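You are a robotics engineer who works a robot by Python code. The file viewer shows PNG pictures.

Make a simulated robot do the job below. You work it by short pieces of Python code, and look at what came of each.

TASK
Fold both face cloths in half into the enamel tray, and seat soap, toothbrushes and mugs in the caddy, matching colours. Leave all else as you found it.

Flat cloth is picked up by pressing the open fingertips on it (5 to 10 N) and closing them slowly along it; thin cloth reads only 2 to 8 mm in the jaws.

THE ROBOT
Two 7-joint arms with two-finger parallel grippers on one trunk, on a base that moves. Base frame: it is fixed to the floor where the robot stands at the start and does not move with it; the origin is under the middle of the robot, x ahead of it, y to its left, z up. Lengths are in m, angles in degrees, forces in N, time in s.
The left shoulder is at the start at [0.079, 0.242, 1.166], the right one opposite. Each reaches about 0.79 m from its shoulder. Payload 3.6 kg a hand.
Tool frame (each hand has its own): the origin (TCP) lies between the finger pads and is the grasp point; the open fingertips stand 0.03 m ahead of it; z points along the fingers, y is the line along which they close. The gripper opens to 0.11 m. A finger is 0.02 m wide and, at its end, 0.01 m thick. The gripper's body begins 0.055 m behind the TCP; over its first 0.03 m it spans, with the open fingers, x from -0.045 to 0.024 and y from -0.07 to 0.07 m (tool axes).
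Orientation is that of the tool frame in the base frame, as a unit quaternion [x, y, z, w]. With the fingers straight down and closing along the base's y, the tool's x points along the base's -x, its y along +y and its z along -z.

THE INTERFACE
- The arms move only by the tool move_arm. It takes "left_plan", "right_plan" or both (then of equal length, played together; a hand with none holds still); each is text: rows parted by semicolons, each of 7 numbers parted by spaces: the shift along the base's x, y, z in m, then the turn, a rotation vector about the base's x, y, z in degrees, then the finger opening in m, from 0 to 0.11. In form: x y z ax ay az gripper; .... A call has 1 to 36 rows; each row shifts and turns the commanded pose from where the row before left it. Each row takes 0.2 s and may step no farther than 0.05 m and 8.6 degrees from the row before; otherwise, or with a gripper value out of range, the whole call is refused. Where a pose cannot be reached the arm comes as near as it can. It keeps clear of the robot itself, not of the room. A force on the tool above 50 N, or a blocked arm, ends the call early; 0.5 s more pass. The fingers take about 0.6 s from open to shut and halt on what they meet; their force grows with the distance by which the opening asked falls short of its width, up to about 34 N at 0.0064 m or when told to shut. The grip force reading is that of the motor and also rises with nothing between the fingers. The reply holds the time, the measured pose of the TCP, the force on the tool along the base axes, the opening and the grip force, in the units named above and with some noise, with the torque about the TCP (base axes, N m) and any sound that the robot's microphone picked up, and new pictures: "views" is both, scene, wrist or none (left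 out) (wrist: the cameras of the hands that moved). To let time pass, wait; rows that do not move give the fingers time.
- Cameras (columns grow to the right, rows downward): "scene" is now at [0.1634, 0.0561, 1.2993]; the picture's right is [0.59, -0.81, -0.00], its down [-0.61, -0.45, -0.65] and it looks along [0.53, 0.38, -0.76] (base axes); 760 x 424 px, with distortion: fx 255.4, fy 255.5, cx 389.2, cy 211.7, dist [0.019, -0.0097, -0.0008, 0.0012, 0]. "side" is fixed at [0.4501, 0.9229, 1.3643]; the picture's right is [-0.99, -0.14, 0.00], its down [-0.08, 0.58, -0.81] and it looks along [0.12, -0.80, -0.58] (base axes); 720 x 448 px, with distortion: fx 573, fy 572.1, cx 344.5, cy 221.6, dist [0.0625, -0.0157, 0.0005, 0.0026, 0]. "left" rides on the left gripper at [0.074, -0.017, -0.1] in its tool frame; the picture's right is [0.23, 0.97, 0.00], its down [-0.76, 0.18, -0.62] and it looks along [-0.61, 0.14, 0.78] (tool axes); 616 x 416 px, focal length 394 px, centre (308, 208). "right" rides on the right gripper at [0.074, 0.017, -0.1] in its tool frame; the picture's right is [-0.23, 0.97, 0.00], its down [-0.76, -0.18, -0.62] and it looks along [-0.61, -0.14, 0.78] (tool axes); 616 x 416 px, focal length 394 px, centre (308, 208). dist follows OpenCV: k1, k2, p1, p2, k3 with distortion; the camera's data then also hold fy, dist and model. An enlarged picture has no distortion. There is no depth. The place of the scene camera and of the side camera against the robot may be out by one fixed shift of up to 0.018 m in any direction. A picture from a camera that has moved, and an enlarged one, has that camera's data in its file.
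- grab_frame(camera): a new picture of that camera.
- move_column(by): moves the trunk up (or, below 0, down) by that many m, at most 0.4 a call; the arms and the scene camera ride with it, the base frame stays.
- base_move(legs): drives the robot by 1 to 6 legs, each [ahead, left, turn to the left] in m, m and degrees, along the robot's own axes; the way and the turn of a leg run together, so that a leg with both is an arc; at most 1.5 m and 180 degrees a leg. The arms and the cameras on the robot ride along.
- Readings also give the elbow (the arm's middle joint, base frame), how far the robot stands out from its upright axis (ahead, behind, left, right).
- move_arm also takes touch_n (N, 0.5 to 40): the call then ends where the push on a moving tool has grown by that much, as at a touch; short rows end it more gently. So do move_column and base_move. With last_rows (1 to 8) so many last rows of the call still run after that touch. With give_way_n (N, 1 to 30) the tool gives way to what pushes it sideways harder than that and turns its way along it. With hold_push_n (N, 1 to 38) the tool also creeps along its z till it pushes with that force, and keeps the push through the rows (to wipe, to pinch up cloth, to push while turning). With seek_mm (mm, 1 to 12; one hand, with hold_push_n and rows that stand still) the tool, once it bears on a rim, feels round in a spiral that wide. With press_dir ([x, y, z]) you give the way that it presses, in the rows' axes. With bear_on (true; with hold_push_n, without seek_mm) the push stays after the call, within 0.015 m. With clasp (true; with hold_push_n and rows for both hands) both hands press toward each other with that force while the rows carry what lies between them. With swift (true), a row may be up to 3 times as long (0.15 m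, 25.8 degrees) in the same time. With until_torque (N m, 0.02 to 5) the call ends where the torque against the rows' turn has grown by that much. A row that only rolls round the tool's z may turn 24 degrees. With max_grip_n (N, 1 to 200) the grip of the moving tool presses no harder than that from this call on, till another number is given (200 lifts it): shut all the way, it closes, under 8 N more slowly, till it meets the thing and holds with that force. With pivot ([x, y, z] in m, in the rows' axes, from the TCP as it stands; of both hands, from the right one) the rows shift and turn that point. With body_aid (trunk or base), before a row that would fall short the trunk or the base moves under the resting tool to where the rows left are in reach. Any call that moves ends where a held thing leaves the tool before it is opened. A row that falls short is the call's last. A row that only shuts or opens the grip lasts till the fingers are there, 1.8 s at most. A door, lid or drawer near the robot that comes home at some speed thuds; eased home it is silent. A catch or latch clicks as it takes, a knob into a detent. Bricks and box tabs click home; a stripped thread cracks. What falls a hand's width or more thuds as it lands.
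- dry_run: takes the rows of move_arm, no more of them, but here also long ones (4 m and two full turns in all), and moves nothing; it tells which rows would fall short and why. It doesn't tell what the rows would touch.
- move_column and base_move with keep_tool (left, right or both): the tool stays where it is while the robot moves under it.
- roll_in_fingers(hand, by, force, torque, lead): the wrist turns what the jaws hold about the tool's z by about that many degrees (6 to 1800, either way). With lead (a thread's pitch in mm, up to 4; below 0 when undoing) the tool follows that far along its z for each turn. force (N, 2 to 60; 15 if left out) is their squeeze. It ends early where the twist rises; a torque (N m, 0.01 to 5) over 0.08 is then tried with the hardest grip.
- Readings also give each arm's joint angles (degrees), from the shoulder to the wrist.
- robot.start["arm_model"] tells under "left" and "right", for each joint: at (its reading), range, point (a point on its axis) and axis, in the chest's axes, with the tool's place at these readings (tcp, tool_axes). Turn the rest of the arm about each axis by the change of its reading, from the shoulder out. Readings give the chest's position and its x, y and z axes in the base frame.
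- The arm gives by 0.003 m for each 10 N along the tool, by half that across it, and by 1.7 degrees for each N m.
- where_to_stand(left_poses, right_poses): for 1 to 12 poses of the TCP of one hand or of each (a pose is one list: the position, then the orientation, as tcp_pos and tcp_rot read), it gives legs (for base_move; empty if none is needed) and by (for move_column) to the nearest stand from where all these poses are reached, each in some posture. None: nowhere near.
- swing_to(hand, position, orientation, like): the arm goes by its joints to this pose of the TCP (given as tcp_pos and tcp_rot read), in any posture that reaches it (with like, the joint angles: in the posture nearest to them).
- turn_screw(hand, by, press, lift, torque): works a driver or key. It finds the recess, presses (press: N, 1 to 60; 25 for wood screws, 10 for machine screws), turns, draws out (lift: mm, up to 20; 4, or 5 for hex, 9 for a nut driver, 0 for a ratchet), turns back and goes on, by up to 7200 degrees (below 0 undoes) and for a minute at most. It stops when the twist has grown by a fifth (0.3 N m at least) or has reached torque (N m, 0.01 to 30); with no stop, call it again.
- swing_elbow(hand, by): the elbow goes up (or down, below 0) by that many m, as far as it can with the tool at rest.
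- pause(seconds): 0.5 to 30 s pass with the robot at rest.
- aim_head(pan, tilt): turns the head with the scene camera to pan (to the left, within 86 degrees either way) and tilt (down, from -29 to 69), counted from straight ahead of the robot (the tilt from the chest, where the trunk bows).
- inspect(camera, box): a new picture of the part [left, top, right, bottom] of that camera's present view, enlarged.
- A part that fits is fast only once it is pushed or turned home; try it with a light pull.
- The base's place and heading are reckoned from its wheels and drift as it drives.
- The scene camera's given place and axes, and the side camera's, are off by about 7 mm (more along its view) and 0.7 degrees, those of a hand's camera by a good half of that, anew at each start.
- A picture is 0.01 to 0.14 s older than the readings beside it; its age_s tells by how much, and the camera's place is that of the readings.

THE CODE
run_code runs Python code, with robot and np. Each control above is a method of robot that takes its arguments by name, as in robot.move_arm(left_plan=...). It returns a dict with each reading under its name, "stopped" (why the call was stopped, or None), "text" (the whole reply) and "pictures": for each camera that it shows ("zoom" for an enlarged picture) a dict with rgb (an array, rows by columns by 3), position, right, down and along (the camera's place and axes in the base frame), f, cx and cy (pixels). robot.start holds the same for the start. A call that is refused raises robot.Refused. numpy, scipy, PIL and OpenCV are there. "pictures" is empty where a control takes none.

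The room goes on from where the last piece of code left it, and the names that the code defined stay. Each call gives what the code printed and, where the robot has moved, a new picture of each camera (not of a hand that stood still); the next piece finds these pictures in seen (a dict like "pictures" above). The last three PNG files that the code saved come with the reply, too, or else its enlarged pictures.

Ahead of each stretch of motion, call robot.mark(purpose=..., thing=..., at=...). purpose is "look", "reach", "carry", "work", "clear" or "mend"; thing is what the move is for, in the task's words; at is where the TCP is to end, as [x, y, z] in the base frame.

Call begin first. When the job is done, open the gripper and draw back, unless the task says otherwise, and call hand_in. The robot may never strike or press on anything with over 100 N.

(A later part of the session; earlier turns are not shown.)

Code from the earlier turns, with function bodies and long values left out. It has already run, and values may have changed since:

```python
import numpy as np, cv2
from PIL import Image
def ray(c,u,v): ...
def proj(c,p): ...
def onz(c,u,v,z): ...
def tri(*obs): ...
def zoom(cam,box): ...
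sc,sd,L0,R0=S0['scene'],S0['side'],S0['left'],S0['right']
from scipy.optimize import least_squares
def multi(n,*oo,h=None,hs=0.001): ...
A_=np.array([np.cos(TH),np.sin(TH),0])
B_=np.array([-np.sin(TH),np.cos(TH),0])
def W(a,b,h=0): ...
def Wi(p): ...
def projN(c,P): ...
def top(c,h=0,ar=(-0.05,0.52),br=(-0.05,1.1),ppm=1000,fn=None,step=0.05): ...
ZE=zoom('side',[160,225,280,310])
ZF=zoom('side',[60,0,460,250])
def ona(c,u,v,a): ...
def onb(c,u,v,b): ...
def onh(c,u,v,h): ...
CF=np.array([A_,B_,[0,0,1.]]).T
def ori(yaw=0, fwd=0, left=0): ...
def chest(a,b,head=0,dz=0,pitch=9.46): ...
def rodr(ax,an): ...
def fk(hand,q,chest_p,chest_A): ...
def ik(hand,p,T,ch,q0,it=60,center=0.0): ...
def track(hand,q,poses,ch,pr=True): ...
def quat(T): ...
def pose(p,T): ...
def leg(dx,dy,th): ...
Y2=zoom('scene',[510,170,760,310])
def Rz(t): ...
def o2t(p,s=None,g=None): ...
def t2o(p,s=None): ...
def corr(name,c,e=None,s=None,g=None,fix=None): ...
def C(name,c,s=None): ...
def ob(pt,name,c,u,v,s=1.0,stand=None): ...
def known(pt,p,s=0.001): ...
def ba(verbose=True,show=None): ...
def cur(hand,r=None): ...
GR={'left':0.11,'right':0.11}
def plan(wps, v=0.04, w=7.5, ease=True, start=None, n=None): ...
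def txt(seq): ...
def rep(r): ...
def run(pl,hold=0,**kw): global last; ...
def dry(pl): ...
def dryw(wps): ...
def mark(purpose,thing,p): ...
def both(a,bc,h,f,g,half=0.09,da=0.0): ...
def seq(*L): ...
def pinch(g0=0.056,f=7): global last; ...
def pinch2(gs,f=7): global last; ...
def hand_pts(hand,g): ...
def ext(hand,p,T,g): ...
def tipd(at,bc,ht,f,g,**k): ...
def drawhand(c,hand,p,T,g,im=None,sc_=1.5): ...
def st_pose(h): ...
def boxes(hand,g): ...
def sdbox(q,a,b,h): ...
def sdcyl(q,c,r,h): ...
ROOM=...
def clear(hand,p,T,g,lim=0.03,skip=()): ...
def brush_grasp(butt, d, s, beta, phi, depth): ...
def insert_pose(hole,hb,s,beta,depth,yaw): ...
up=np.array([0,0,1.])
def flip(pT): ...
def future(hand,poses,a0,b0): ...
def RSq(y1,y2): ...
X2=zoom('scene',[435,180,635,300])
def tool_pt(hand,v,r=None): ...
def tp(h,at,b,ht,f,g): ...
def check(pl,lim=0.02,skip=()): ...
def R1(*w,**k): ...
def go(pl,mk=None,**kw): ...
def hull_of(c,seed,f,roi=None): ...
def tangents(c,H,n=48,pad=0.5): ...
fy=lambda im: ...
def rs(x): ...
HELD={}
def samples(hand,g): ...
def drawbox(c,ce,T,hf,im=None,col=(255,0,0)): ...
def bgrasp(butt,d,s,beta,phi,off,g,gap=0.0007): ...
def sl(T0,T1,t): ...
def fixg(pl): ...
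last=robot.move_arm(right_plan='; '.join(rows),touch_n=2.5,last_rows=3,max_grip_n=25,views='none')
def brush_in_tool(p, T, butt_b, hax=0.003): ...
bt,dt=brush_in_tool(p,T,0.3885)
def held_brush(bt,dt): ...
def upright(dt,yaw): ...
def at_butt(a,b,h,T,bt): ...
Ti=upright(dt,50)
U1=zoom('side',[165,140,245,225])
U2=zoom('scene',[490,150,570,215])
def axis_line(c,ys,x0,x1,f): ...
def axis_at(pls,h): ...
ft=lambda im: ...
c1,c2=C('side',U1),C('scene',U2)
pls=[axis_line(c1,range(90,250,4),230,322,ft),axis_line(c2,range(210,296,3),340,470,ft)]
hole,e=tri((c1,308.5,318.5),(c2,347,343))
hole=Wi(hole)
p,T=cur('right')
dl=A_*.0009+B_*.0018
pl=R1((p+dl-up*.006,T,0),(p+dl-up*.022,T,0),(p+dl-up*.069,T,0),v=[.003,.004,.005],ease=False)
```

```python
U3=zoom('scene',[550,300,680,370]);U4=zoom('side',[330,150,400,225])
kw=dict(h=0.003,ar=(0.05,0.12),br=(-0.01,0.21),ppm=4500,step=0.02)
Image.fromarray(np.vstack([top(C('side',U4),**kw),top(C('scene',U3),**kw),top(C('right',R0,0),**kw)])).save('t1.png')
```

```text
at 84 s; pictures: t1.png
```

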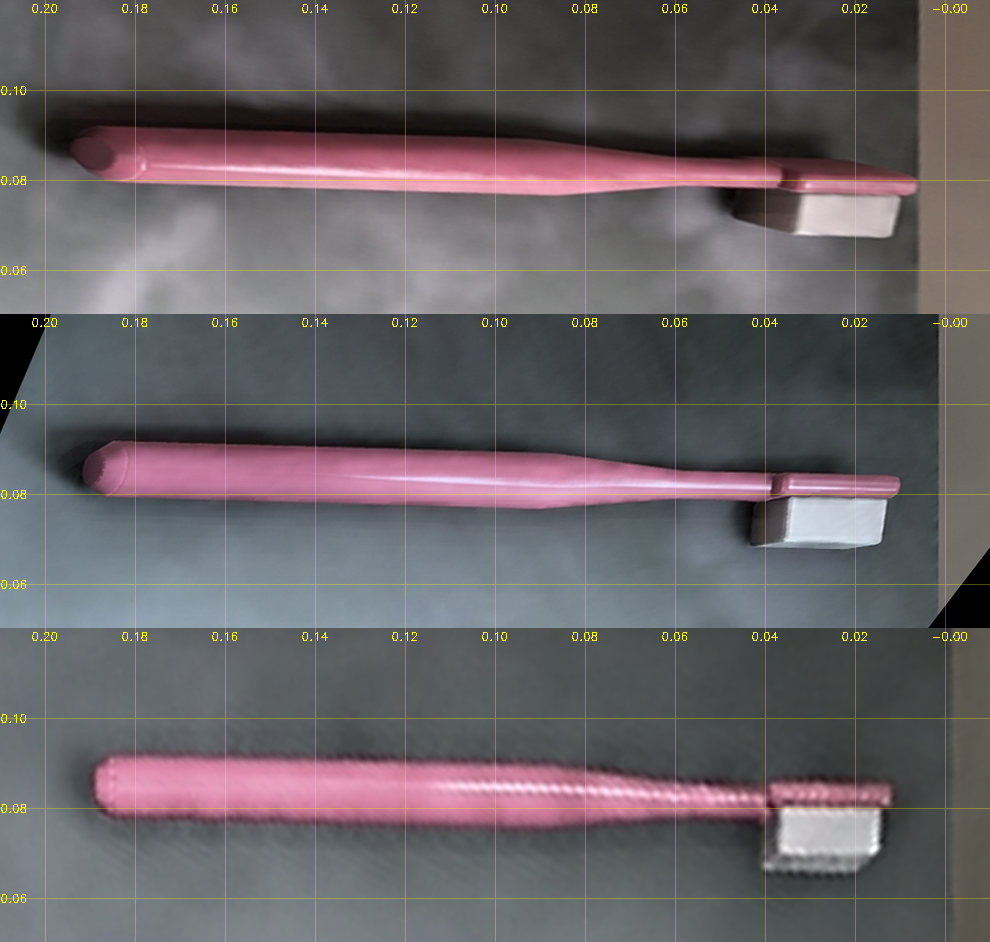

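```python
HELD.clear()
def sdrod(q,c,h0,h1,r0,r1):
    t=np.clip((q[:,2]-h0)/(h1-h0),0,1);d=np.c_[np.linalg.norm(q[:,:2]-c,axis=1)-(r0+(r1-r0)*t),q[:,2]-h1];return np.linalg.norm(np.maximum(d,0),axis=1)+np.minimum(d.max(1),0)
PB=((0.0857,0.189),(0.0042,0.176))
pp,Tp=bgrasp(*PB,0.078,36,0,0.0,0.034,gap=-0.0012);print(Wi(pp),clear('right',pp,Tp,0.034,0.05))
p,T=cur('right');q=Wi(p)
pl=R1((p,T,0.03),n=1,ease=False)
p2=R1((p-T[:,2]*.04+up*.004,T,0.03),(W(.27,.115,.18),sl(T,Tp,.25),0.034),(W(.14,.10,.16),sl(T,Tp,.72),0.034),(W(.086,.094,.085),sl(T,Tp,.97),0.034),(pp+up*.014,Tp,0.034),v=[.015,.03,.035,.03,.02],start={'right':pl['right'][-1]})
pl['right']+=p2['right'][1:];fixg(pl);print(len(pl['right']));check(pl,0.04)
ROOM['tbrush']=lambda q:sdrod(q,[.364,.1785],.055,.182,.008,.022)
check({'right':pl['right'][4:]},0.04)
o=track('right',last['right_joint angles'],[x[:2] for x in pl['right'][::3]],(o2t(last['chest position']),np.array(last['chest axes'])))
r=dry(pl)
```

```text
[0.0834 0.0934 0.0274] {'counter': (-0.0012, 'tip'), 'sidewall': (0.0449, 'wrist2')}
29
clearance {('right', 'bblock'): (0.0159, 'tip', 0), ('right', 'pmug'): (0.0174, 'rail', 0), ('right', 'counter'): (0.0128, 'tip', 28)}
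clearance {('right', 'bblock'): (0.0361, 'tip', 0), ('right', 'tbrush'): (0.0146, 'tip', 0), ('right', 'pmug'): (0.0242, 'rail', 0), ('right', 'counter'): (0.0128, 'tip', 24)}
right [ 60.  63. -67.  74. -48.  45. -94.] err 0.0000 max 0.0000 elbow [-0.04  0.01  0.27]
right [ 59.  66. -65.  76. -48.  47. -95.] err 0.0000 max 0.0000 elbow [-0.05  0.01  0.28]
right [ 62.  75. -67.  85. -51.  44. -75.] err 0.0000 max 0.0000 elbow [-0.08 -0.01  0.31]
right [ 69.  84. -69.  97. -66.  45. -36.] err 0.0000 max 0.0000 elbow [-0.11 -0.03  0.34]
right [ 69.  89. -68. 104. -77.  50.  -8.] err 0.0000 max 0.0000 elbow [-0.14 -0.03  0.36]
right [ 66.  94. -66. 109. -81.  57.  14.] err 0.0000 max 0.0000 elbow [-0.16 -0.03  0.37]
right [ 63.  98. -65. 112. -82.  64.  31.] err 0.0000 max 0.0000 elbow [-0.18 -0.03  0.38]
right [ 59. 100. -64. 112. -79.  69.  44.] err 0.0000 max 0.0000 elbow [-0.19 -0.03  0.39]
right [ 52. 100. -68. 109. -73.  69.  54.] err 0.0000 max 0.0000 elbow [-0.18 -0.03  0.39]
right [ 47.  94. -71. 103. -69.  67.  58.] err 0.0000 max 0.0000 elbow [-0.16 -0.03  0.37]
every row is in reach
at 84 s; pictures: scene, side
```

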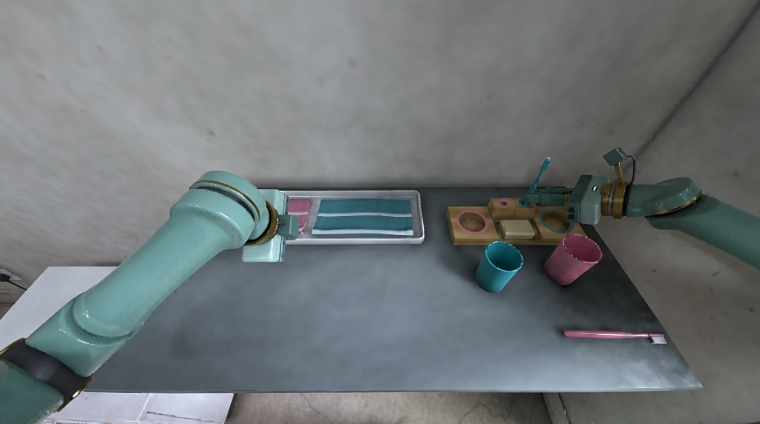

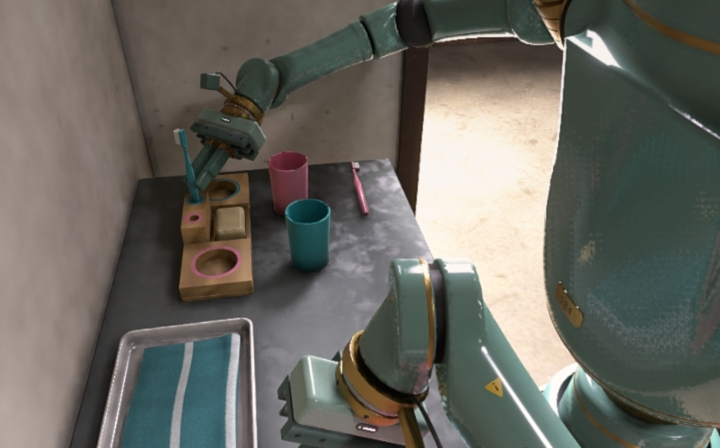

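```python
def vline(*obs):
    Am=[];bm=[]
    for c,u,v in obs:
        o,d=ray(c,u,v);o=Wi(o);d=CF.T@d;n=np.array([-d[1],d[0]]);n/=np.linalg.norm(n);Am.append(n);bm.append(n@o[:2])
    return np.linalg.lstsq(np.array(Am),np.array(bm),rcond=None)[0]
cs=C('side',ZF);c0_=C('scene',sc,0)
print(vline((cs,625,0),(cs,607,315),(c0_,755,298),(c0_,600,358)),vline((cs,670,0),(cs,645,400),(c0_,755,348),(c0_,600,391)))
im=sc['rgb'][240:,440:];Image.fromarray(cv2.resize(cv2.convertScaleAbs(im,alpha=1.8),None,fx=3,fy=3,interpolation=cv2.INTER_CUBIC)).save('t1.png')
U5=zoom('side',[370,0,470,260])
Image.fromarray(cv2.convertScaleAbs(U5['rgb'],alpha=1.8)).save('t2.png')
```

```text
[-0.0521 -0.1281] [-0.1053 -0.123 ]
at 84 s; pictures: t1.png, t2.png
```

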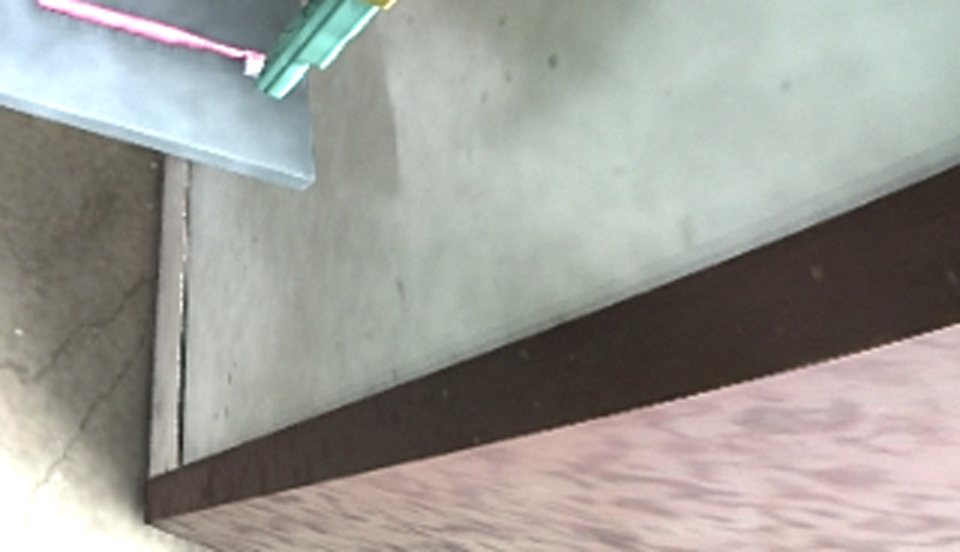

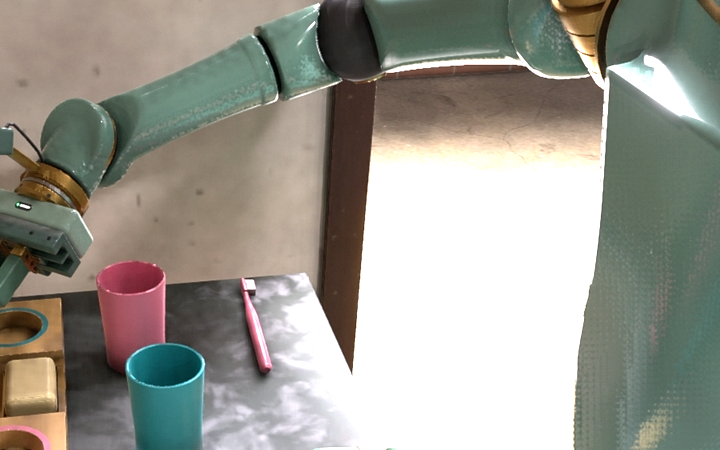

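```python
A1={'right':pl['right'][:6]};A2={'right':pl['right'][5:]}
mark('reach','pink toothbrush',pp);run(pl);
```

```text
t 89.9 stopped: None
left abh [0.2337 0.6986 0.1098] z [ 0.498  0.002 -0.867] F [-0.1  0.3  0.1] gap 0.0001 gf 26.7 q [  43.   32.  -42.  125.   73. -129.    8.] elb [-0.01  0.91  0.15]
right abh [0.0819 0.0912 0.0404] z [ 0.022  0.584 -0.811] F [-0.   0.6 -0.7] gap 0.0336 gf 0.1 q [ 61.  93. -86. 102. -70.  66.  58.] elb [-0.16 -0.03  0.36]
right joints allow a turn about the tool's z of: [110.0, -230.0]
at 90 s; pictures: scene, right, side
```

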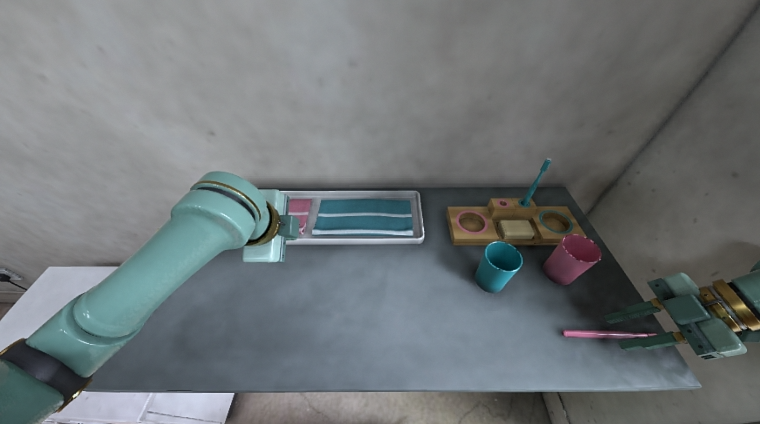

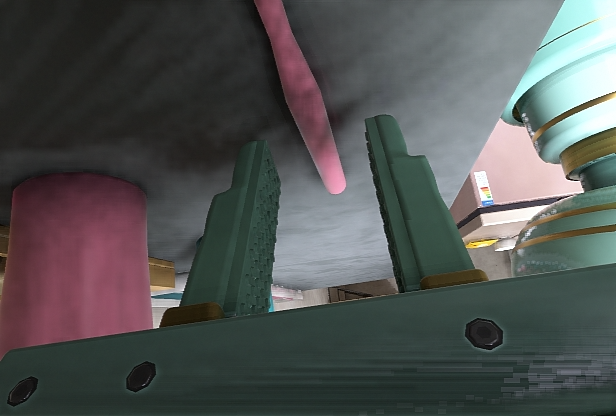

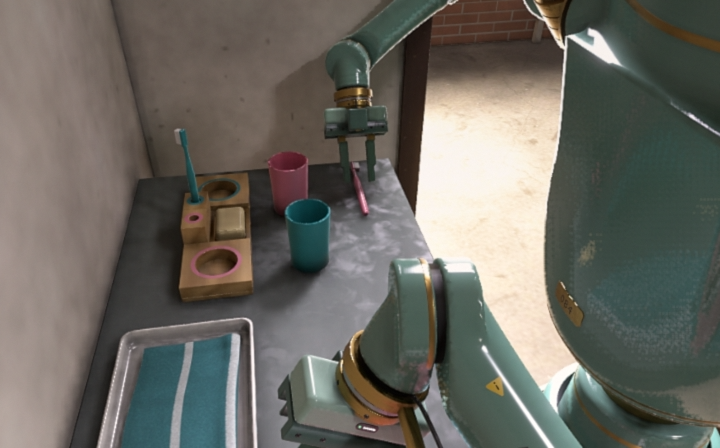

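```python
c=C('right',seen['right']);print(onh(c,336,187,0.003),onh(c,305,100,0.003))
pl=R1((pp+up*.004+A_*.0005,Tp,0.034),(pp-up*.003+A_*.0005,Tp,0.034),v=[.004,.0018],ease=False)
t=txt(pl['right'])+'; 0 0 0.0005 0 0 0 0.022; 0 0 0 0 0 0 0'
last=robot.move_arm(right_plan=t,touch_n=2.5,last_rows=2,max_grip_n=25,views='none');GR['right']=0.0;rep(last)
```

```text
[0.0873 0.1894 0.003 ] [0.0838 0.0935 0.003 ]
t 93.5 stopped: None
left abh [0.2337 0.6986 0.1097] z [ 0.498  0.002 -0.867] F [ 0.1 -0.1 -0.1] gap 0.0001 gf 26.3 q [  43.   32.  -42.  125.   73. -129.    8.] elb [-0.01  0.91  0.15]
right abh [0.0845 0.0946 0.028 ] z [ 0.011  0.586 -0.81 ] F [0.9 0.6 1.4] gap 0.0108 gf 20.3 q [ 60.  91. -87. 100. -69.  65.  58.] elb [-0.15 -0.03  0.35]
right joints allow a turn about the tool's z of: [110.0, -230.0]
a touch in row 7; it went on from row 8
at 94 s; pictures: scene, right, side
```

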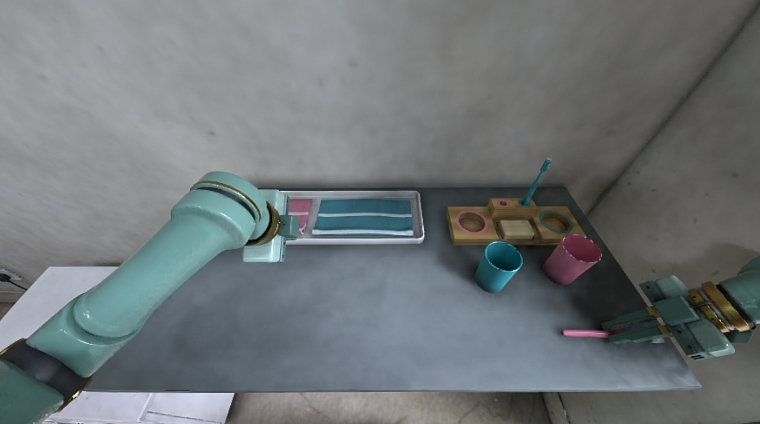

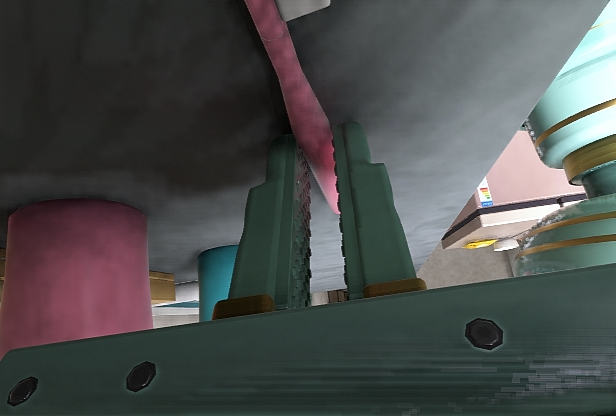

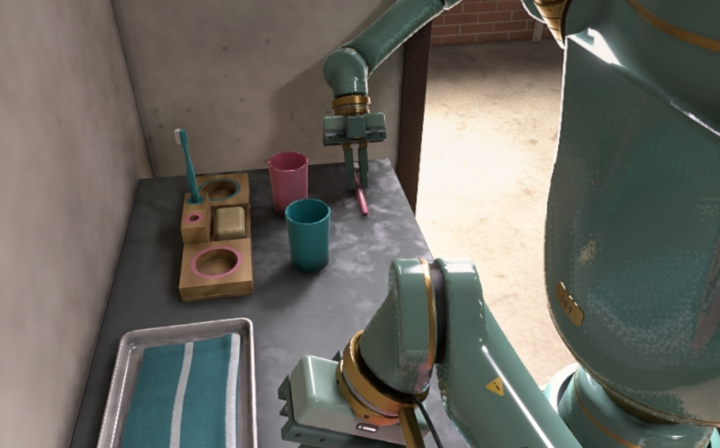

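```python
print('teal head',Wi(tri((C('side',seen['side']),182,130),(C('scene',seen['scene']),548,160))[0]))
ROOM['tbrush']=lambda q:sdrod(q,[.3645,.1785],.055,.182,.008,.018)
p,T=cur('right');bt,dt=brush_in_tool(p,T,0.1895);HELD['right']=held_brush(bt,dt);print(bt,dt)
for yaw in(20,25,30,35):
    Ti=upright(dt,yaw);print(yaw,clear('right',at_butt(.364,.2280,.004,Ti,bt),Ti,0.026,0.04),clear('right',at_butt(.364,.228,.07,Ti,bt),Ti,0.011,0.04))
Ti=upright(dt,27);pi=at_butt(.364,.2285,.072,Ti,bt);print(Wi(pi))
q=Wi(p)
pl=R1((W(q[0],q[1]+.005,.085),sl(T,Ti,.03),0),(W(.13,.135,.185),sl(T,Ti,.35),0),(W(.265,.20,.215),sl(T,Ti,.85),0),(pi+up*.02-A_*.012,Ti,0),(pi,Ti,0),v=[.025,.035,.035,.028,.012],w=7);print(len(pl['right']));check(pl,0.04)
o=track('right',last['right_joint angles'],[x[:2] for x in pl['right'][::3]]+[(pi-up*.065,Ti)],(o2t(last['chest position']),np.array(last['chest axes'])))
dry({'right':pl['right']+[(pi-up*.065,Ti,0)]});
```

```text
teal head [0.3638 0.1795 0.1809]
[-0.0622 -0.      0.0759] [-0.8102 -0.      0.5861]
20 {'bblock': (-0.0164, 'held'), 'tbrush': (0.0067, 'fing'), 'pmug': (0.0267, 'box'), 'counter': (0.0055, 'held'), 'caddy': (0.0184, 'held')} {'tbrush': (0.009, 'fing'), 'bblock': (0.013, 'held')}
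25 {'bblock': (-0.016, 'held'), 'tbrush': (0.0048, 'fing'), 'pmug': (0.027, 'box'), 'counter': (0.0055, 'held'), 'caddy': (0.0186, 'held')} {'tbrush': (0.0071, 'fing'), 'bblock': (0.013, 'held')}
30 {'bblock': (-0.0155, 'held'), 'tbrush': (0.0026, 'fing'), 'pmug': (0.0273, 'box'), 'counter': (0.0055, 'held'), 'caddy': (0.0188, 'held')} {'tbrush': (0.0049, 'fing'), 'bblock': (0.013, 'held')}
35 {'bblock': (-0.0151, 'held'), 'tbrush': (0.0001, 'fing'), 'pmug': (0.0269, 'box'), 'counter': (0.0055, 'held'), 'caddy': (0.0191, 'held')} {'tbrush': (0.0024, 'fing'), 'bblock': (0.013, 'held')}
[0.3417 0.2172 0.1669]
26
clearance {('right', 'counter'): (-0.0015, 'held', 0), ('right', 'tbrush'): (0.012, 'fing', 25), ('right', 'bblock'): (0.015, 'held', 25)}
right [ 58.  91. -85. 100. -70.  65.  58.] err 0.0000 max 0.0000 elbow [-0.15 -0.03  0.35]
right [ 59.  98. -77. 108. -74.  70.  61.] err 0.0000 max 0.0000 elbow [-0.18 -0.03  0.38]
right [ 60. 102. -66. 118. -84.  71.  58.] err 0.0000 max 0.0000 elbow [-0.19 -0.03  0.4 ]
right [ 60. 100. -57. 124. -93.  72.  54.] err 0.0000 max 0.0000 elbow [-0.18 -0.03  0.4 ]
right [  59.   96.  -52.  127. -103.   69.   48.] err 0.0000 max 0.0000 elbow [-0.17 -0.03  0.39]
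right [  58.   90.  -49.  128. -114.   67.   40.] err 0.0000 max 0.0000 elbow [-0.14 -0.03  0.37]
right [  60.   83.  -50.  125. -123.   63.   29.] err 0.0000 max 0.0000 elbow [-0.11 -0.03  0.34]
right [  63.   74.  -55.  116. -128.   53.   14.] err 0.0000 max 0.0000 elbow [-0.07 -0.01  0.31]
right [  63.   67.  -60.  107. -127.   42.    4.] err 0.0000 max 0.0000 elbow [-0.05  0.    0.29]
right [  55.   64.  -62.  101. -130.   33.    6.] err 0.0001 max 0.0001 elbow [-0.05  0.01  0.26]
every row is in reach
at 94 s; pictures: scene, side
```

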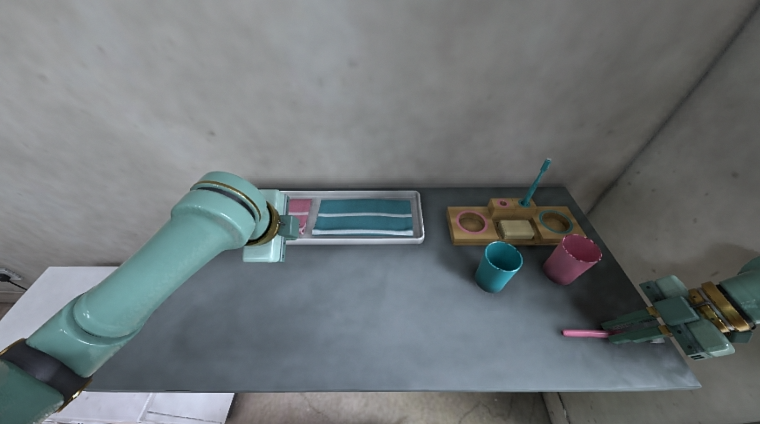

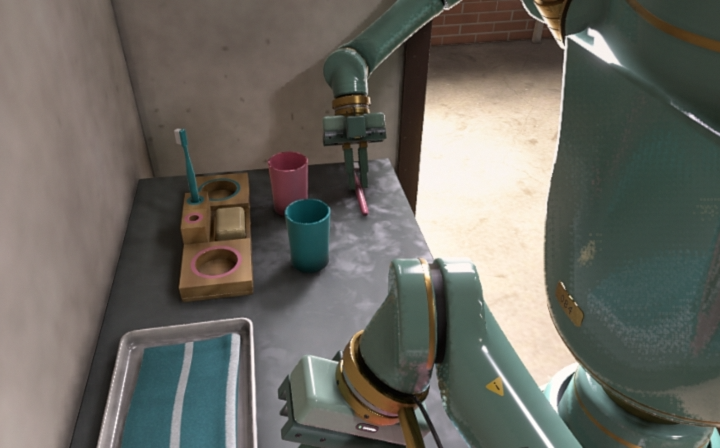

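```python
Ti=upright(dt,25);pi=at_butt(.364,.2288,.072,Ti,bt)
pl=R1((W(q[0],q[1]+.005,.085),sl(T,Ti,.03),0),(W(.13,.135,.185),sl(T,Ti,.35),0),(W(.265,.20,.215),sl(T,Ti,.85),0),(pi+up*.02-A_*.012,Ti,0),(pi,Ti,0),v=[.025,.035,.035,.028,.012],w=7)
r=dry({'right':pl['right']+[(pi-up*.065,Ti,0)]})
if 'every row' in r['text']:
    mark('carry','pink toothbrush',at_butt(.364,.2285,.005,Ti,bt));run(pl)
    U1=zoom('side',[160,150,240,235]);U2=zoom('scene',[475,150,555,215])
```

```text
every row is in reach
t 98.9 stopped: None
left abh [0.2338 0.6986 0.1097] z [ 0.498  0.002 -0.867] F [0.5 0.2 0.3] gap 0.0001 gf 26.1 q [  43.   32.  -42.  125.   74. -130.    9.] elb [-0.01  0.91  0.15]
right abh [0.3413 0.2189 0.166 ] z [ 0.735  0.343 -0.585] F [ 0.3  0.  -0.2] gap 0.0108 gf 20.3 q [  68.   68.  -67.  108. -131.   40.   12.] elb [-0.05  0.    0.3 ]
right joints allow a turn about the tool's z of: [210.0, -250.0]
at 99 s; pictures: scene, right, side, 139_zoom.png, 140_zoom.png
```

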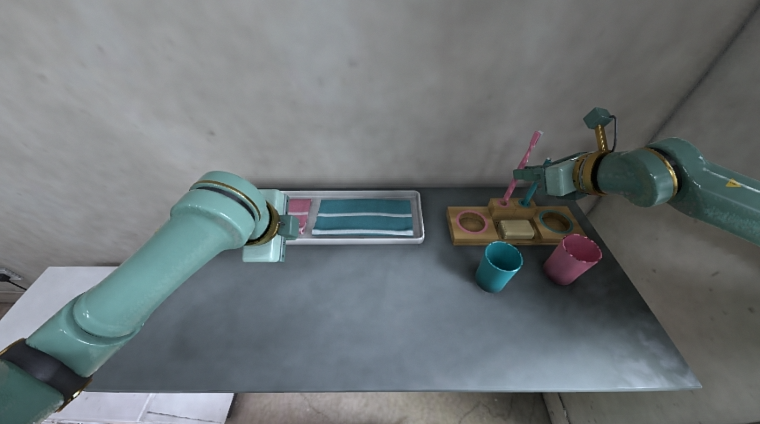

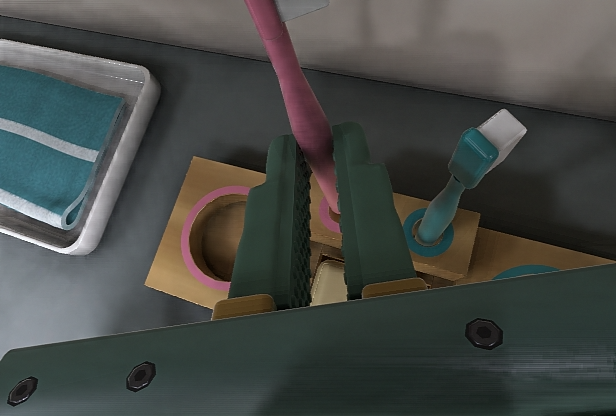

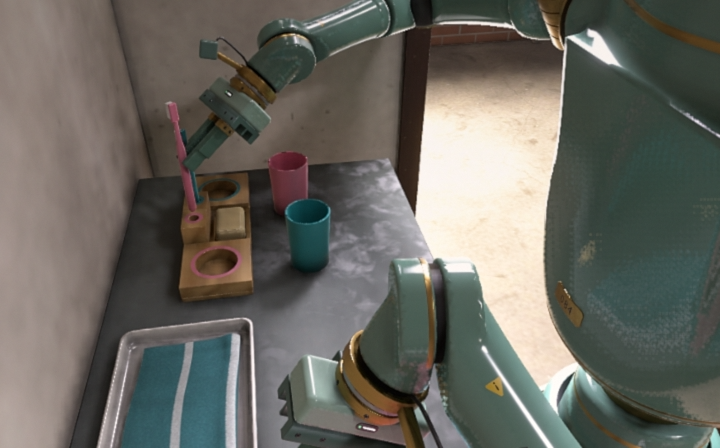

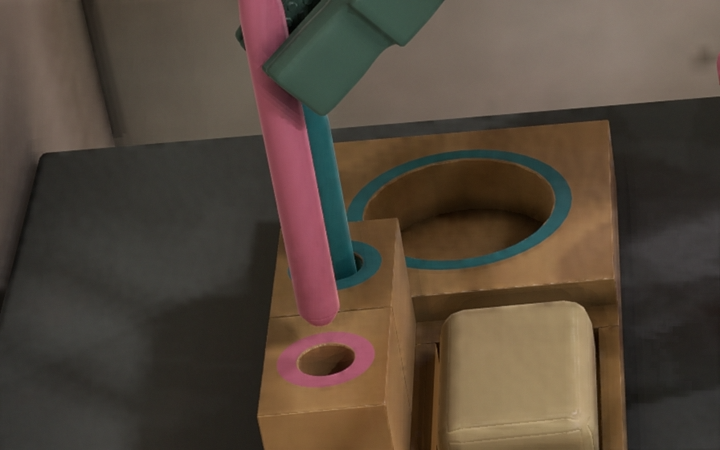

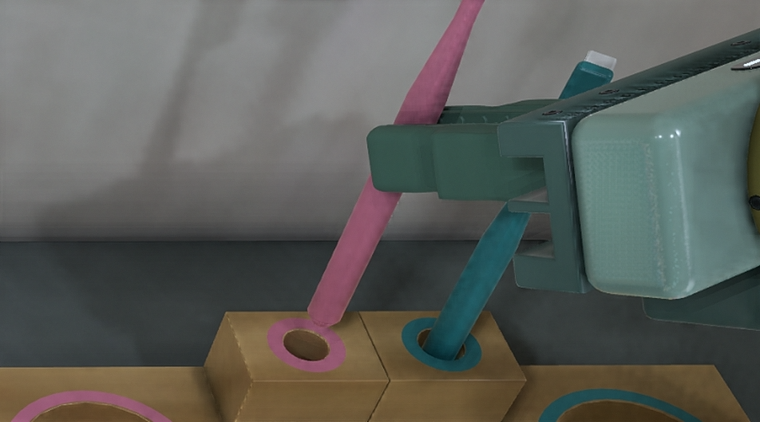

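```python
fp=lambda im:(im[...,0]-im[...,1]>22)&(im[...,2]-im[...,1]>0)
c1,c2=C('side',U1),C('scene',U2)
pls=[axis_line(c1,range(115,300,4),245,350,fp),axis_line(c2,range(198,303,3),295,410,fp)]
hole,e=tri((c1,326.5,360),(c2,307,345));hole=Wi(hole);print('hole',hole,e)
for h in(hole[2],0.075,0.13):print(h,axis_at(pls,h),axis_at(pls,h)-hole[:2])
print('butt',Wi(tri((c1,319,314),(c2,324,316))[0]))
```

```text
width 39.0 45.0 res 0.2804997382091394
width 37.0 41.0 res 0.23097475995418118
hole [0.3641 0.2281 0.0549] [0.0001, 0.0001]
0.05494735610704271 [0.3631 0.2278] [-0.001  -0.0003]
0.075 [0.3632 0.2277] [-0.0009 -0.0004]
0.13 [0.3635 0.2275] [-0.0007 -0.0006]
butt [0.3639 0.227  0.0704]
at 99 s; pictures: none, as the robot has not moved
```

```python
p,T=cur('right');dl=A_*.0005+B_*.0004
pl=R1((p+dl-up*.006,T,0),(p+dl-up*.022,T,0),(p+dl-up*.068,T,0),v=[.003,.004,.005],ease=False)
go(pl,touch_n=2.5);print('sunk',p[2]-cur('right')[0][2])
```

```text
t 102.9 stopped: stopped in row 16 (right hand): the force on the tool changed by as much as was asked; the commanded pose now lies on the row's line, as far along as the tool got
left abh [0.2336 0.6987 0.1097] z [ 0.498  0.002 -0.867] F [-0.1  0.3  0.4] gap 0.0001 gf 26.7 q [  43.   32.  -42.  125.   74. -130.    9.] elb [-0.01  0.91  0.15]
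right abh [0.3419 0.2192 0.1029] z [ 0.735  0.342 -0.585] F [ 0.2 -0.5 -0.5] gap 0.0108 gf 20.1 q [  60.   65.  -67.  102. -136.   32.   16.] elb [-0.04  0.01  0.28]
right joints allow a turn about the tool's z of: [220.0, -240.0]
stopped in row 16 (right hand): the force on the tool changed by as much as was asked; the commanded pose now lies on the row's line, as far along as the tool got
sunk 0.06309999999999993
at 103 s; pictures: scene, right, side
```

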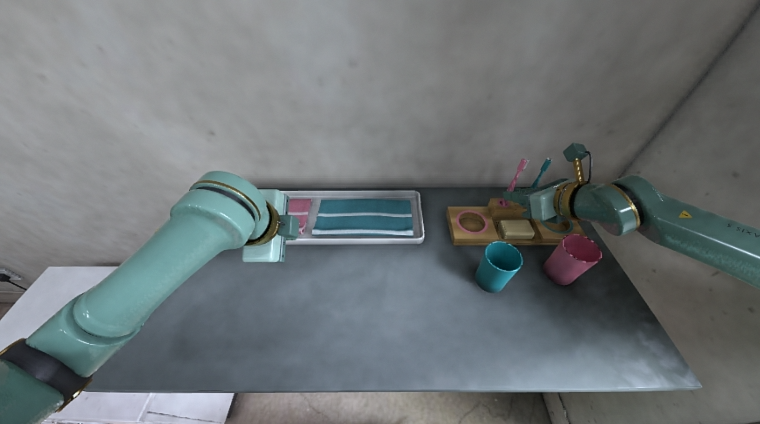

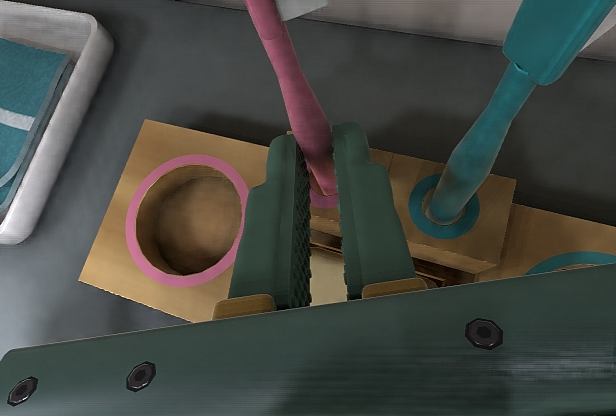

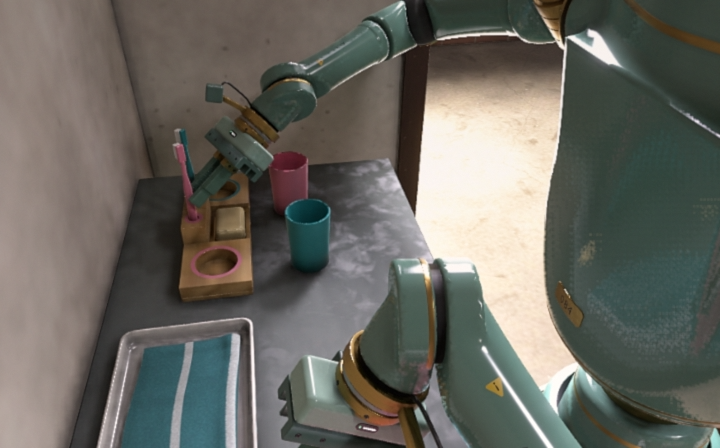

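```python
U6=zoom('side',[255,140,345,280]);U7=zoom('scene',[465,225,615,300])
fpm=lambda im:(im[...,0]-im[...,1]>14)&(im[...,2]-im[...,1]>0)
ftm=lambda im:(im[...,2]-im[...,0]>14+0.25*im[...,0])&(im[...,1]-im[...,0]>14+0.2*im[...,0])
def fitmug(views,x0):
    TT=[];ims=[]
    for c,f,keep in views:
        sd_=proj(c,W(x0[0],x0[1],0.07)).astype(int);H_,cn=hull_of(c,sd_,f);TT+=[t for t in tangents(c,H_,pad=0.2) if keep(t[2])]
        im=c['rgb'].copy();cv2.polylines(im,[H_.astype(np.int32)],True,(255,255,0),1);ims.append(im[:420])
    def rs(x):
        a,b,r0,r1,Hh=x
        return [max(N@(np.array([a,b,-0.002])-o)+r0*np.hypot(*N[:2]),N@(np.array([a,b,Hh])-o)+r1*np.hypot(*N[:2]))*1000 for N,o,_ in TT]
    so=least_squares(rs,[*x0,.029,.034,.092],loss='soft_l1',f_scale=0.4,x_scale=0.01);print(so.x,np.std(so.fun));return so.x,np.hstack(ims)
al=lambda p:True
mt,i1=fitmug([(C('side',U6),ftm,al),(C('scene',X2),ftm,al),(C('scene',Y2,1),ftm,al)],(.1927,.2918))
mp,i2=fitmug([(C('side',U6),fpm,al),(C('scene',X2),fpm,al),(C('scene',Y2,1),fpm,al)],(.2096,.1405))
Image.fromarray(np.vstack([i1,i2])).resize((1680,630)).save('t1.png')
L=[top(C('right',seen['right']),h=0.0245,ar=(0.28,0.385),br=(0.25,0.355),ppm=5000,step=0.01),top(C('scene',X2),h=0.0245,ar=(0.28,0.385),br=(0.25,0.355),ppm=5000,step=0.01),top(C('side',ZE),h=0.0245,ar=(0.28,0.385),br=(0.25,0.355),ppm=5000,step=0.01)]
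Image.fromarray(np.hstack(L)).save('t2.png')
```

```text
[0.1935 0.291  0.0281 0.0332 0.091 ] 0.9705756238221755
[0.2101 0.14   0.0269 0.0331 0.0914] 2.500018059645663
at 103 s; pictures: t1.png, t2.png
```

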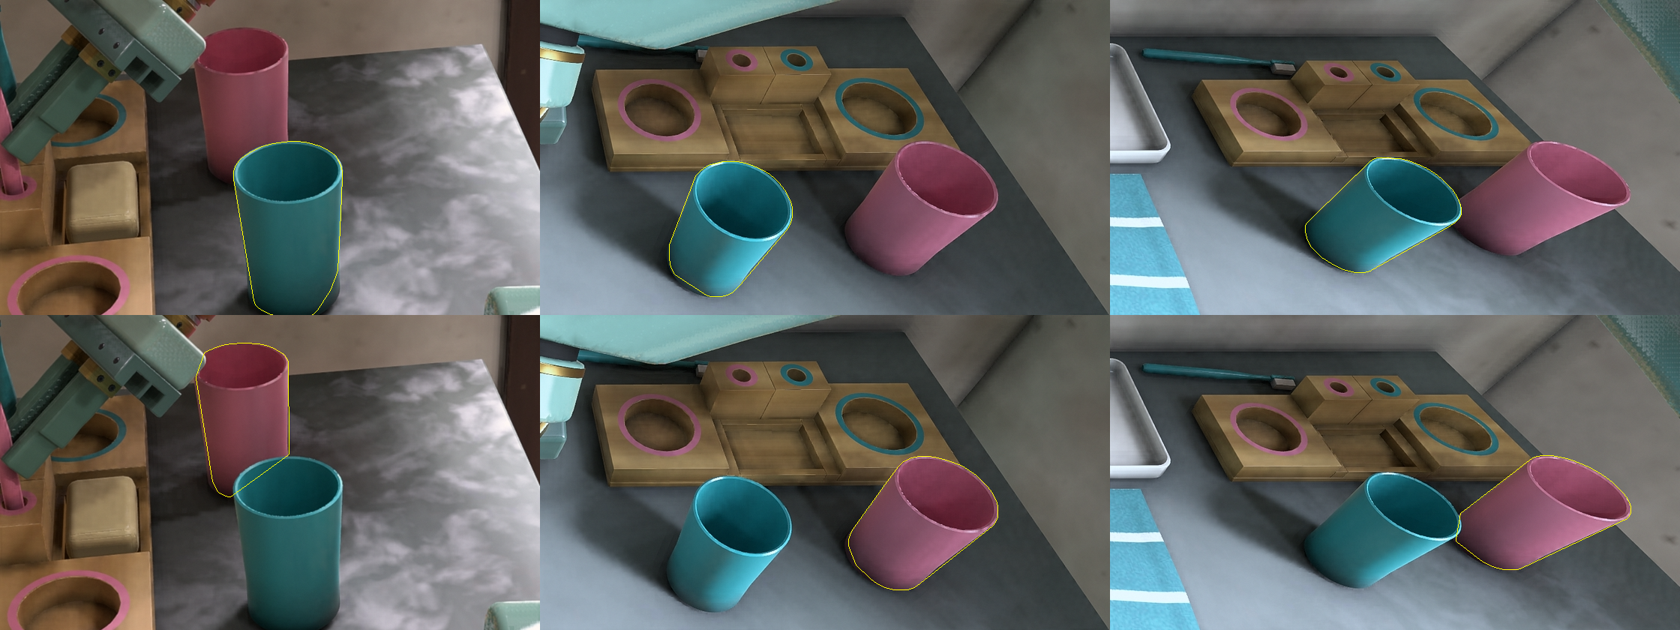

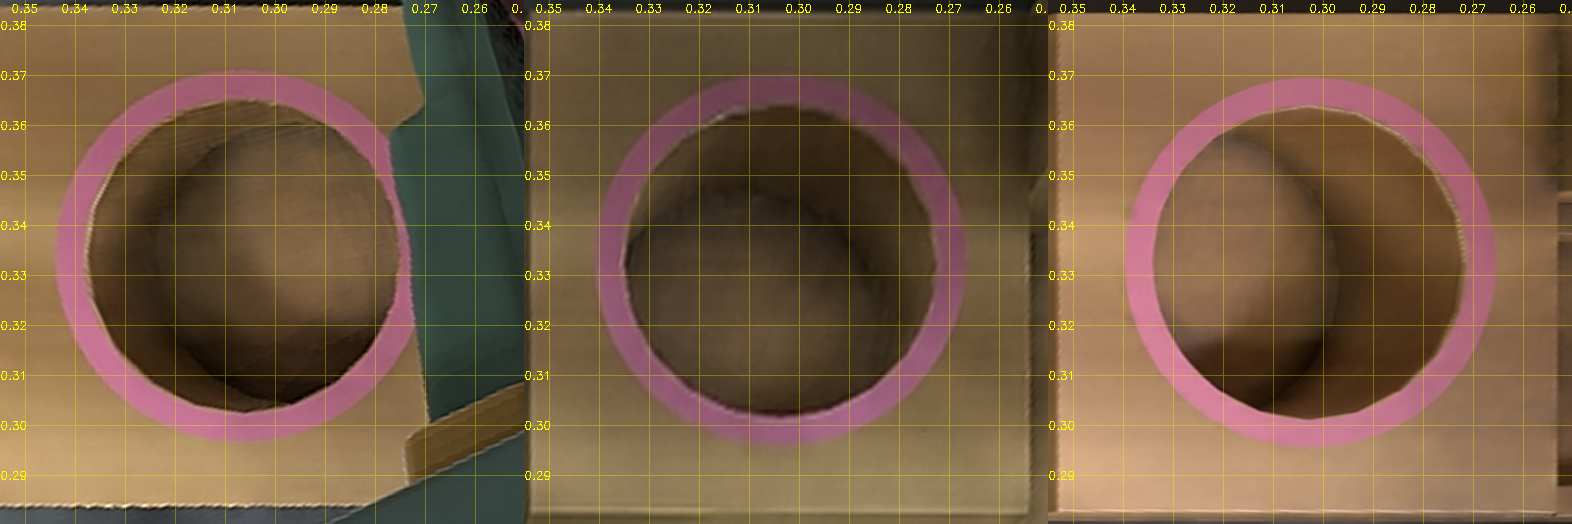

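```python
HELD.clear()
ROOM['tmug']=lambda q:sdrod(q,[.1932,.2913],0,.0915,.028,.0335);ROOM['pmug']=lambda q:sdrod(q,[.21,.1402],0,.0915,.028,.0335)
Tm=ori(-180,22);pm=W(.21,.1402,.081)
p,T=cur('right')
pl=R1((p,T,0.024),n=1,ease=False)
p2=R1((p-T[:,2]*.04+up*.006,T,0.024),(W(.25,.168,.158),sl(T,Tm,.55),0.06),(pm-Tm[:,2]*.052,Tm,0.095),v=[.015,.028,.02],start={'right':pl['right'][-1]})
pl['right']+=p2['right'][1:];fixg(pl);print(len(pl['right']));check(pl,0.04)
ROOM['pbrush']=lambda q:sdrod(q,[.3642,.2282],.055,.182,.008,.018)
check({'right':pl['right'][4:]},0.04)
print(clear('right',pm,Tm,0.095,0.04),clear('right',W(.333,.3035,.088),Tm,0.085,0.04,skip=('pmug',)),clear('right',W(.3325,.103,.088),Tm,0.085,0.04,skip=('pmug',)))
r=dry({'right':pl['right']+[(pm,Tm,.09),(pm+up*.05,Tm,.09),(W(.333,.3035,.125),Tm,.09),(W(.333,.3035,.085),Tm,.09)]})
if 'every row' in r['text']:
    mark('reach','pink mug',pm);run(pl)
```

```text
13
clearance {('right', 'bblock'): (0.0202, 'tip', 0), ('right', 'tbrush'): (0.0069, 'fing', 1), ('right', 'pmug'): (0.0165, 'tip', 11)}
clearance {('right', 'tbrush'): (0.0106, 'fing', 0), ('right', 'pbrush'): (0.008, 'tip', 0), ('right', 'pmug'): (0.0165, 'tip', 7)}
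{'pmug': (0.0141, 'fing')} {'bblock': (0.0036, 'tip'), 'caddy': (0.0309, 'tip'), 'pbrush': (0.015, 'fing')} {'caddy': (0.0309, 'tip'), 'bblock': (0.0039, 'tip'), 'tbrush': (0.0157, 'fing')}
every row is in reach
t 106.0 stopped: None
left abh [0.2338 0.6986 0.1097] z [ 0.498  0.002 -0.867] F [ 0.9 -0.5  0.3] gap 0.0001 gf 26.6 q [  43.   32.  -42.  125.   74. -130.    9.] elb [-0.01  0.91  0.15]
right abh [0.1901 0.1408 0.1273] z [ 0.375 -0.002 -0.927] F [ 0.3  0.5 -0.8] gap 0.0952 gf 0.1 q [  64.   84.  -66.  125. -137.   80.   22.] elb [-0.11 -0.03  0.34]
right joints allow a turn about the tool's z of: [150.0, -190.0]
at 106 s; pictures: scene, right, side
```

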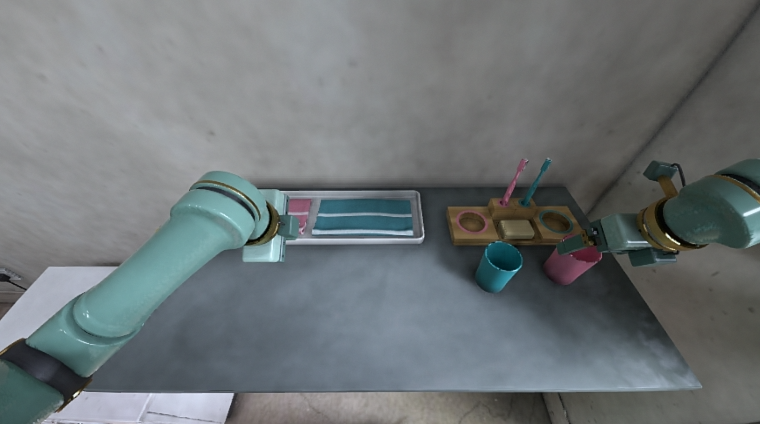

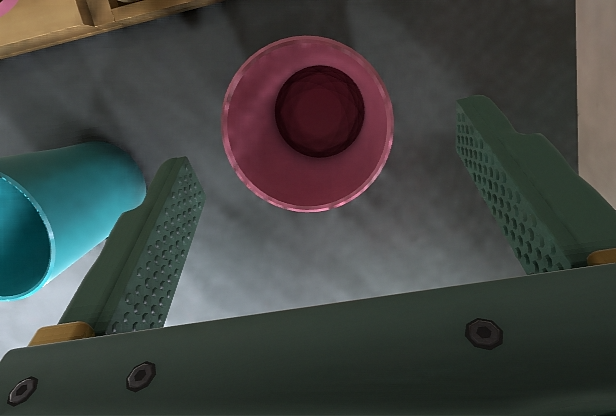

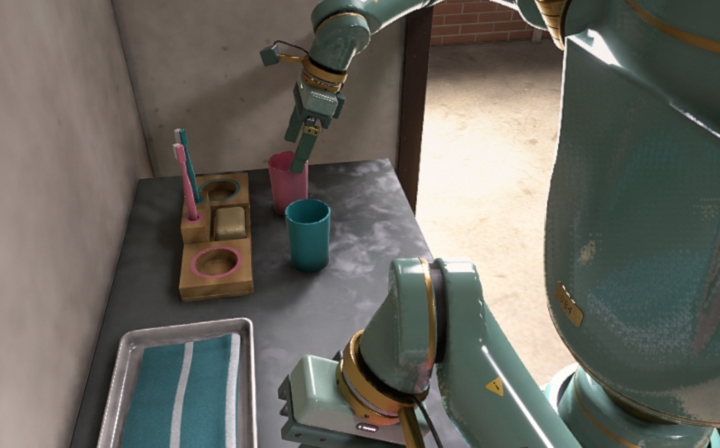

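```python
def circ(c,uvs,h):
    P=np.array([onh(c,*uv,h)[:2] for uv in uvs]);s=np.linalg.lstsq(np.c_[2*P,np.ones(len(P))],(P**2).sum(1),rcond=None)[0];return s[:2],np.sqrt(s[2]+s[:2]@s[:2])
c=C('right',seen['right']);ce,rr=circ(c,[(222,126),(394,118),(308,36),(310,212),(248,62),(370,180)],0.091);print(ce,rr)
pm=W(ce[0],ce[1],.0845)
assert np.linalg.norm(ce-[.21,.14])<0.005
pl=R1((pm,Tm,.09),v=0.018);fixg(pl);pl['right']+=[(pm,Tm,0.0)]
go(pl,('reach','pink mug',pm),max_grip_n=15);
```

```text
[0.2114 0.1417] 0.03250249283514458
t 108.8 stopped: None
left abh [0.2338 0.6986 0.1097] z [ 0.498  0.002 -0.867] F [ 0.5 -0.6  1.1] gap 0.0001 gf 26.0 q [  43.   32.  -42.  125.   74. -130.    9.] elb [-0.01  0.91  0.15]
right abh [0.212  0.1407 0.0865] z [ 0.37   0.    -0.929] F [ 0.4 -0.   0.2] gap 0.0648 gf 12.8 q [  61.   79.  -67.  119. -140.   75.   24.] elb [-0.09 -0.02  0.32]
right joints allow a turn about the tool's z of: [150.0, -200.0]
at 109 s; pictures: scene, right, side
```

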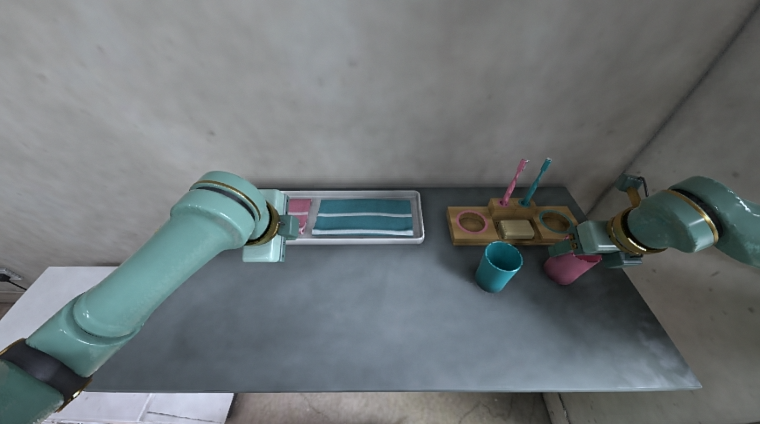

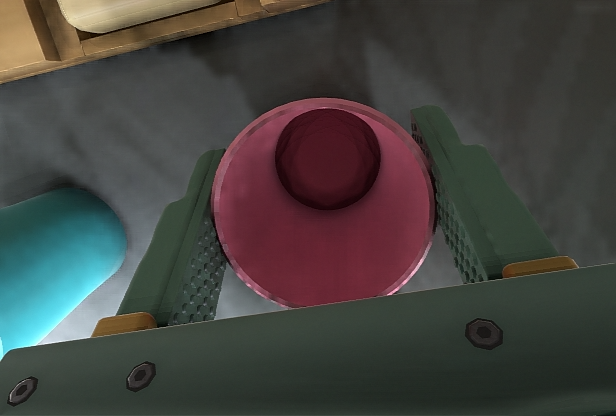

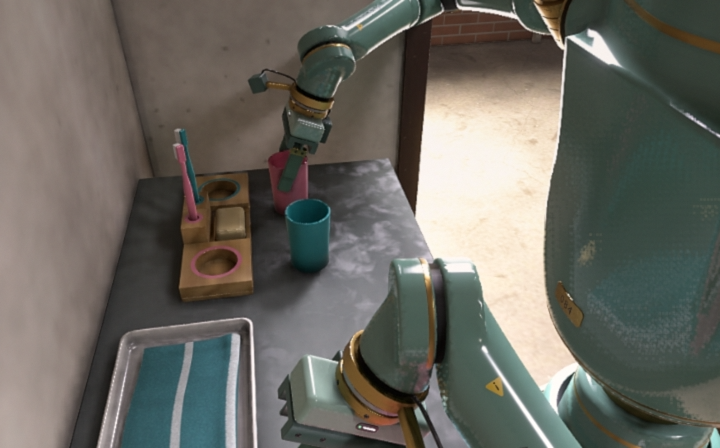

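```python
def held_mug(p,T,ce):
    P=np.array([W(ce[0]+(.028+.005*t)*np.cos(an),ce[1]+(.028+.005*t)*np.sin(an),-0.002+.093*t) for t in np.linspace(0,1,10) for an in np.arange(24)*np.pi/12]);return (P-p)@T
p,T=cur('right');q=Wi(p);c=C('right',seen['right'])
ce,rr=circ(c,[(212,205),(438,205),(325,98),(243,130),(400,126),(240,272),(415,270)],0.091);print(ce,rr,q)
HELD['right']=held_mug(p,T,ce);offm=q[:2]-ce;hm=q[2];del ROOM['pmug']
tg=np.array([.333,.3038])+offm
pl=R1((W(q[0]+.006,q[1]+.006,hm+.035),Tm,0),(W(.262,.205,hm+.06),Tm,0),(W(.305,.283,hm+.058),Tm,0),(W(tg[0],tg[1],hm+.04),Tm,0),v=[.018,.028,.028,.016]);print(len(pl['right']));check({'right':pl['right'][2:]},0.04)
go(pl,('carry','pink mug',W(tg[0],tg[1],hm+.006)));
U1=zoom('side',[160,170,290,310]);U2=zoom('scene',[430,165,550,255])
```

```text
[0.211  0.1396] 0.03271103874049104 [0.212  0.1407 0.0865]
13
clearance {('right', 'counter'): (0.0263, 'held', 0), ('right', 'caddy'): (0.0123, 'held', 10), ('right', 'bblock'): (0.0219, 'held', 7), ('right', 'tmug'): (0.0383, 'held', 5), ('right', 'pbrush'): (0.0168, 'rail', 10)}
t 111.5 stopped: None
left abh [0.234  0.6986 0.1096] z [ 0.498  0.002 -0.867] F [-0.8 -0.3  0.1] gap 0.0001 gf 26.5 q [  43.   32.  -42.  125.   73. -129.    9.] elb [-0.01  0.91  0.15]
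right abh [0.3318 0.3061 0.1246] z [ 0.372  0.002 -0.928] F [-0.2 -0.2 -0.2] gap 0.0648 gf 13.2 q [  78.   43.  -73.   98. -152.   98.   24.] elb [0.07 0.09 0.28]
right joints allow a turn about the tool's z of: [150.0, -220.0]
at 112 s; pictures: scene, right, side, 155_zoom.png, 156_zoom.png
```

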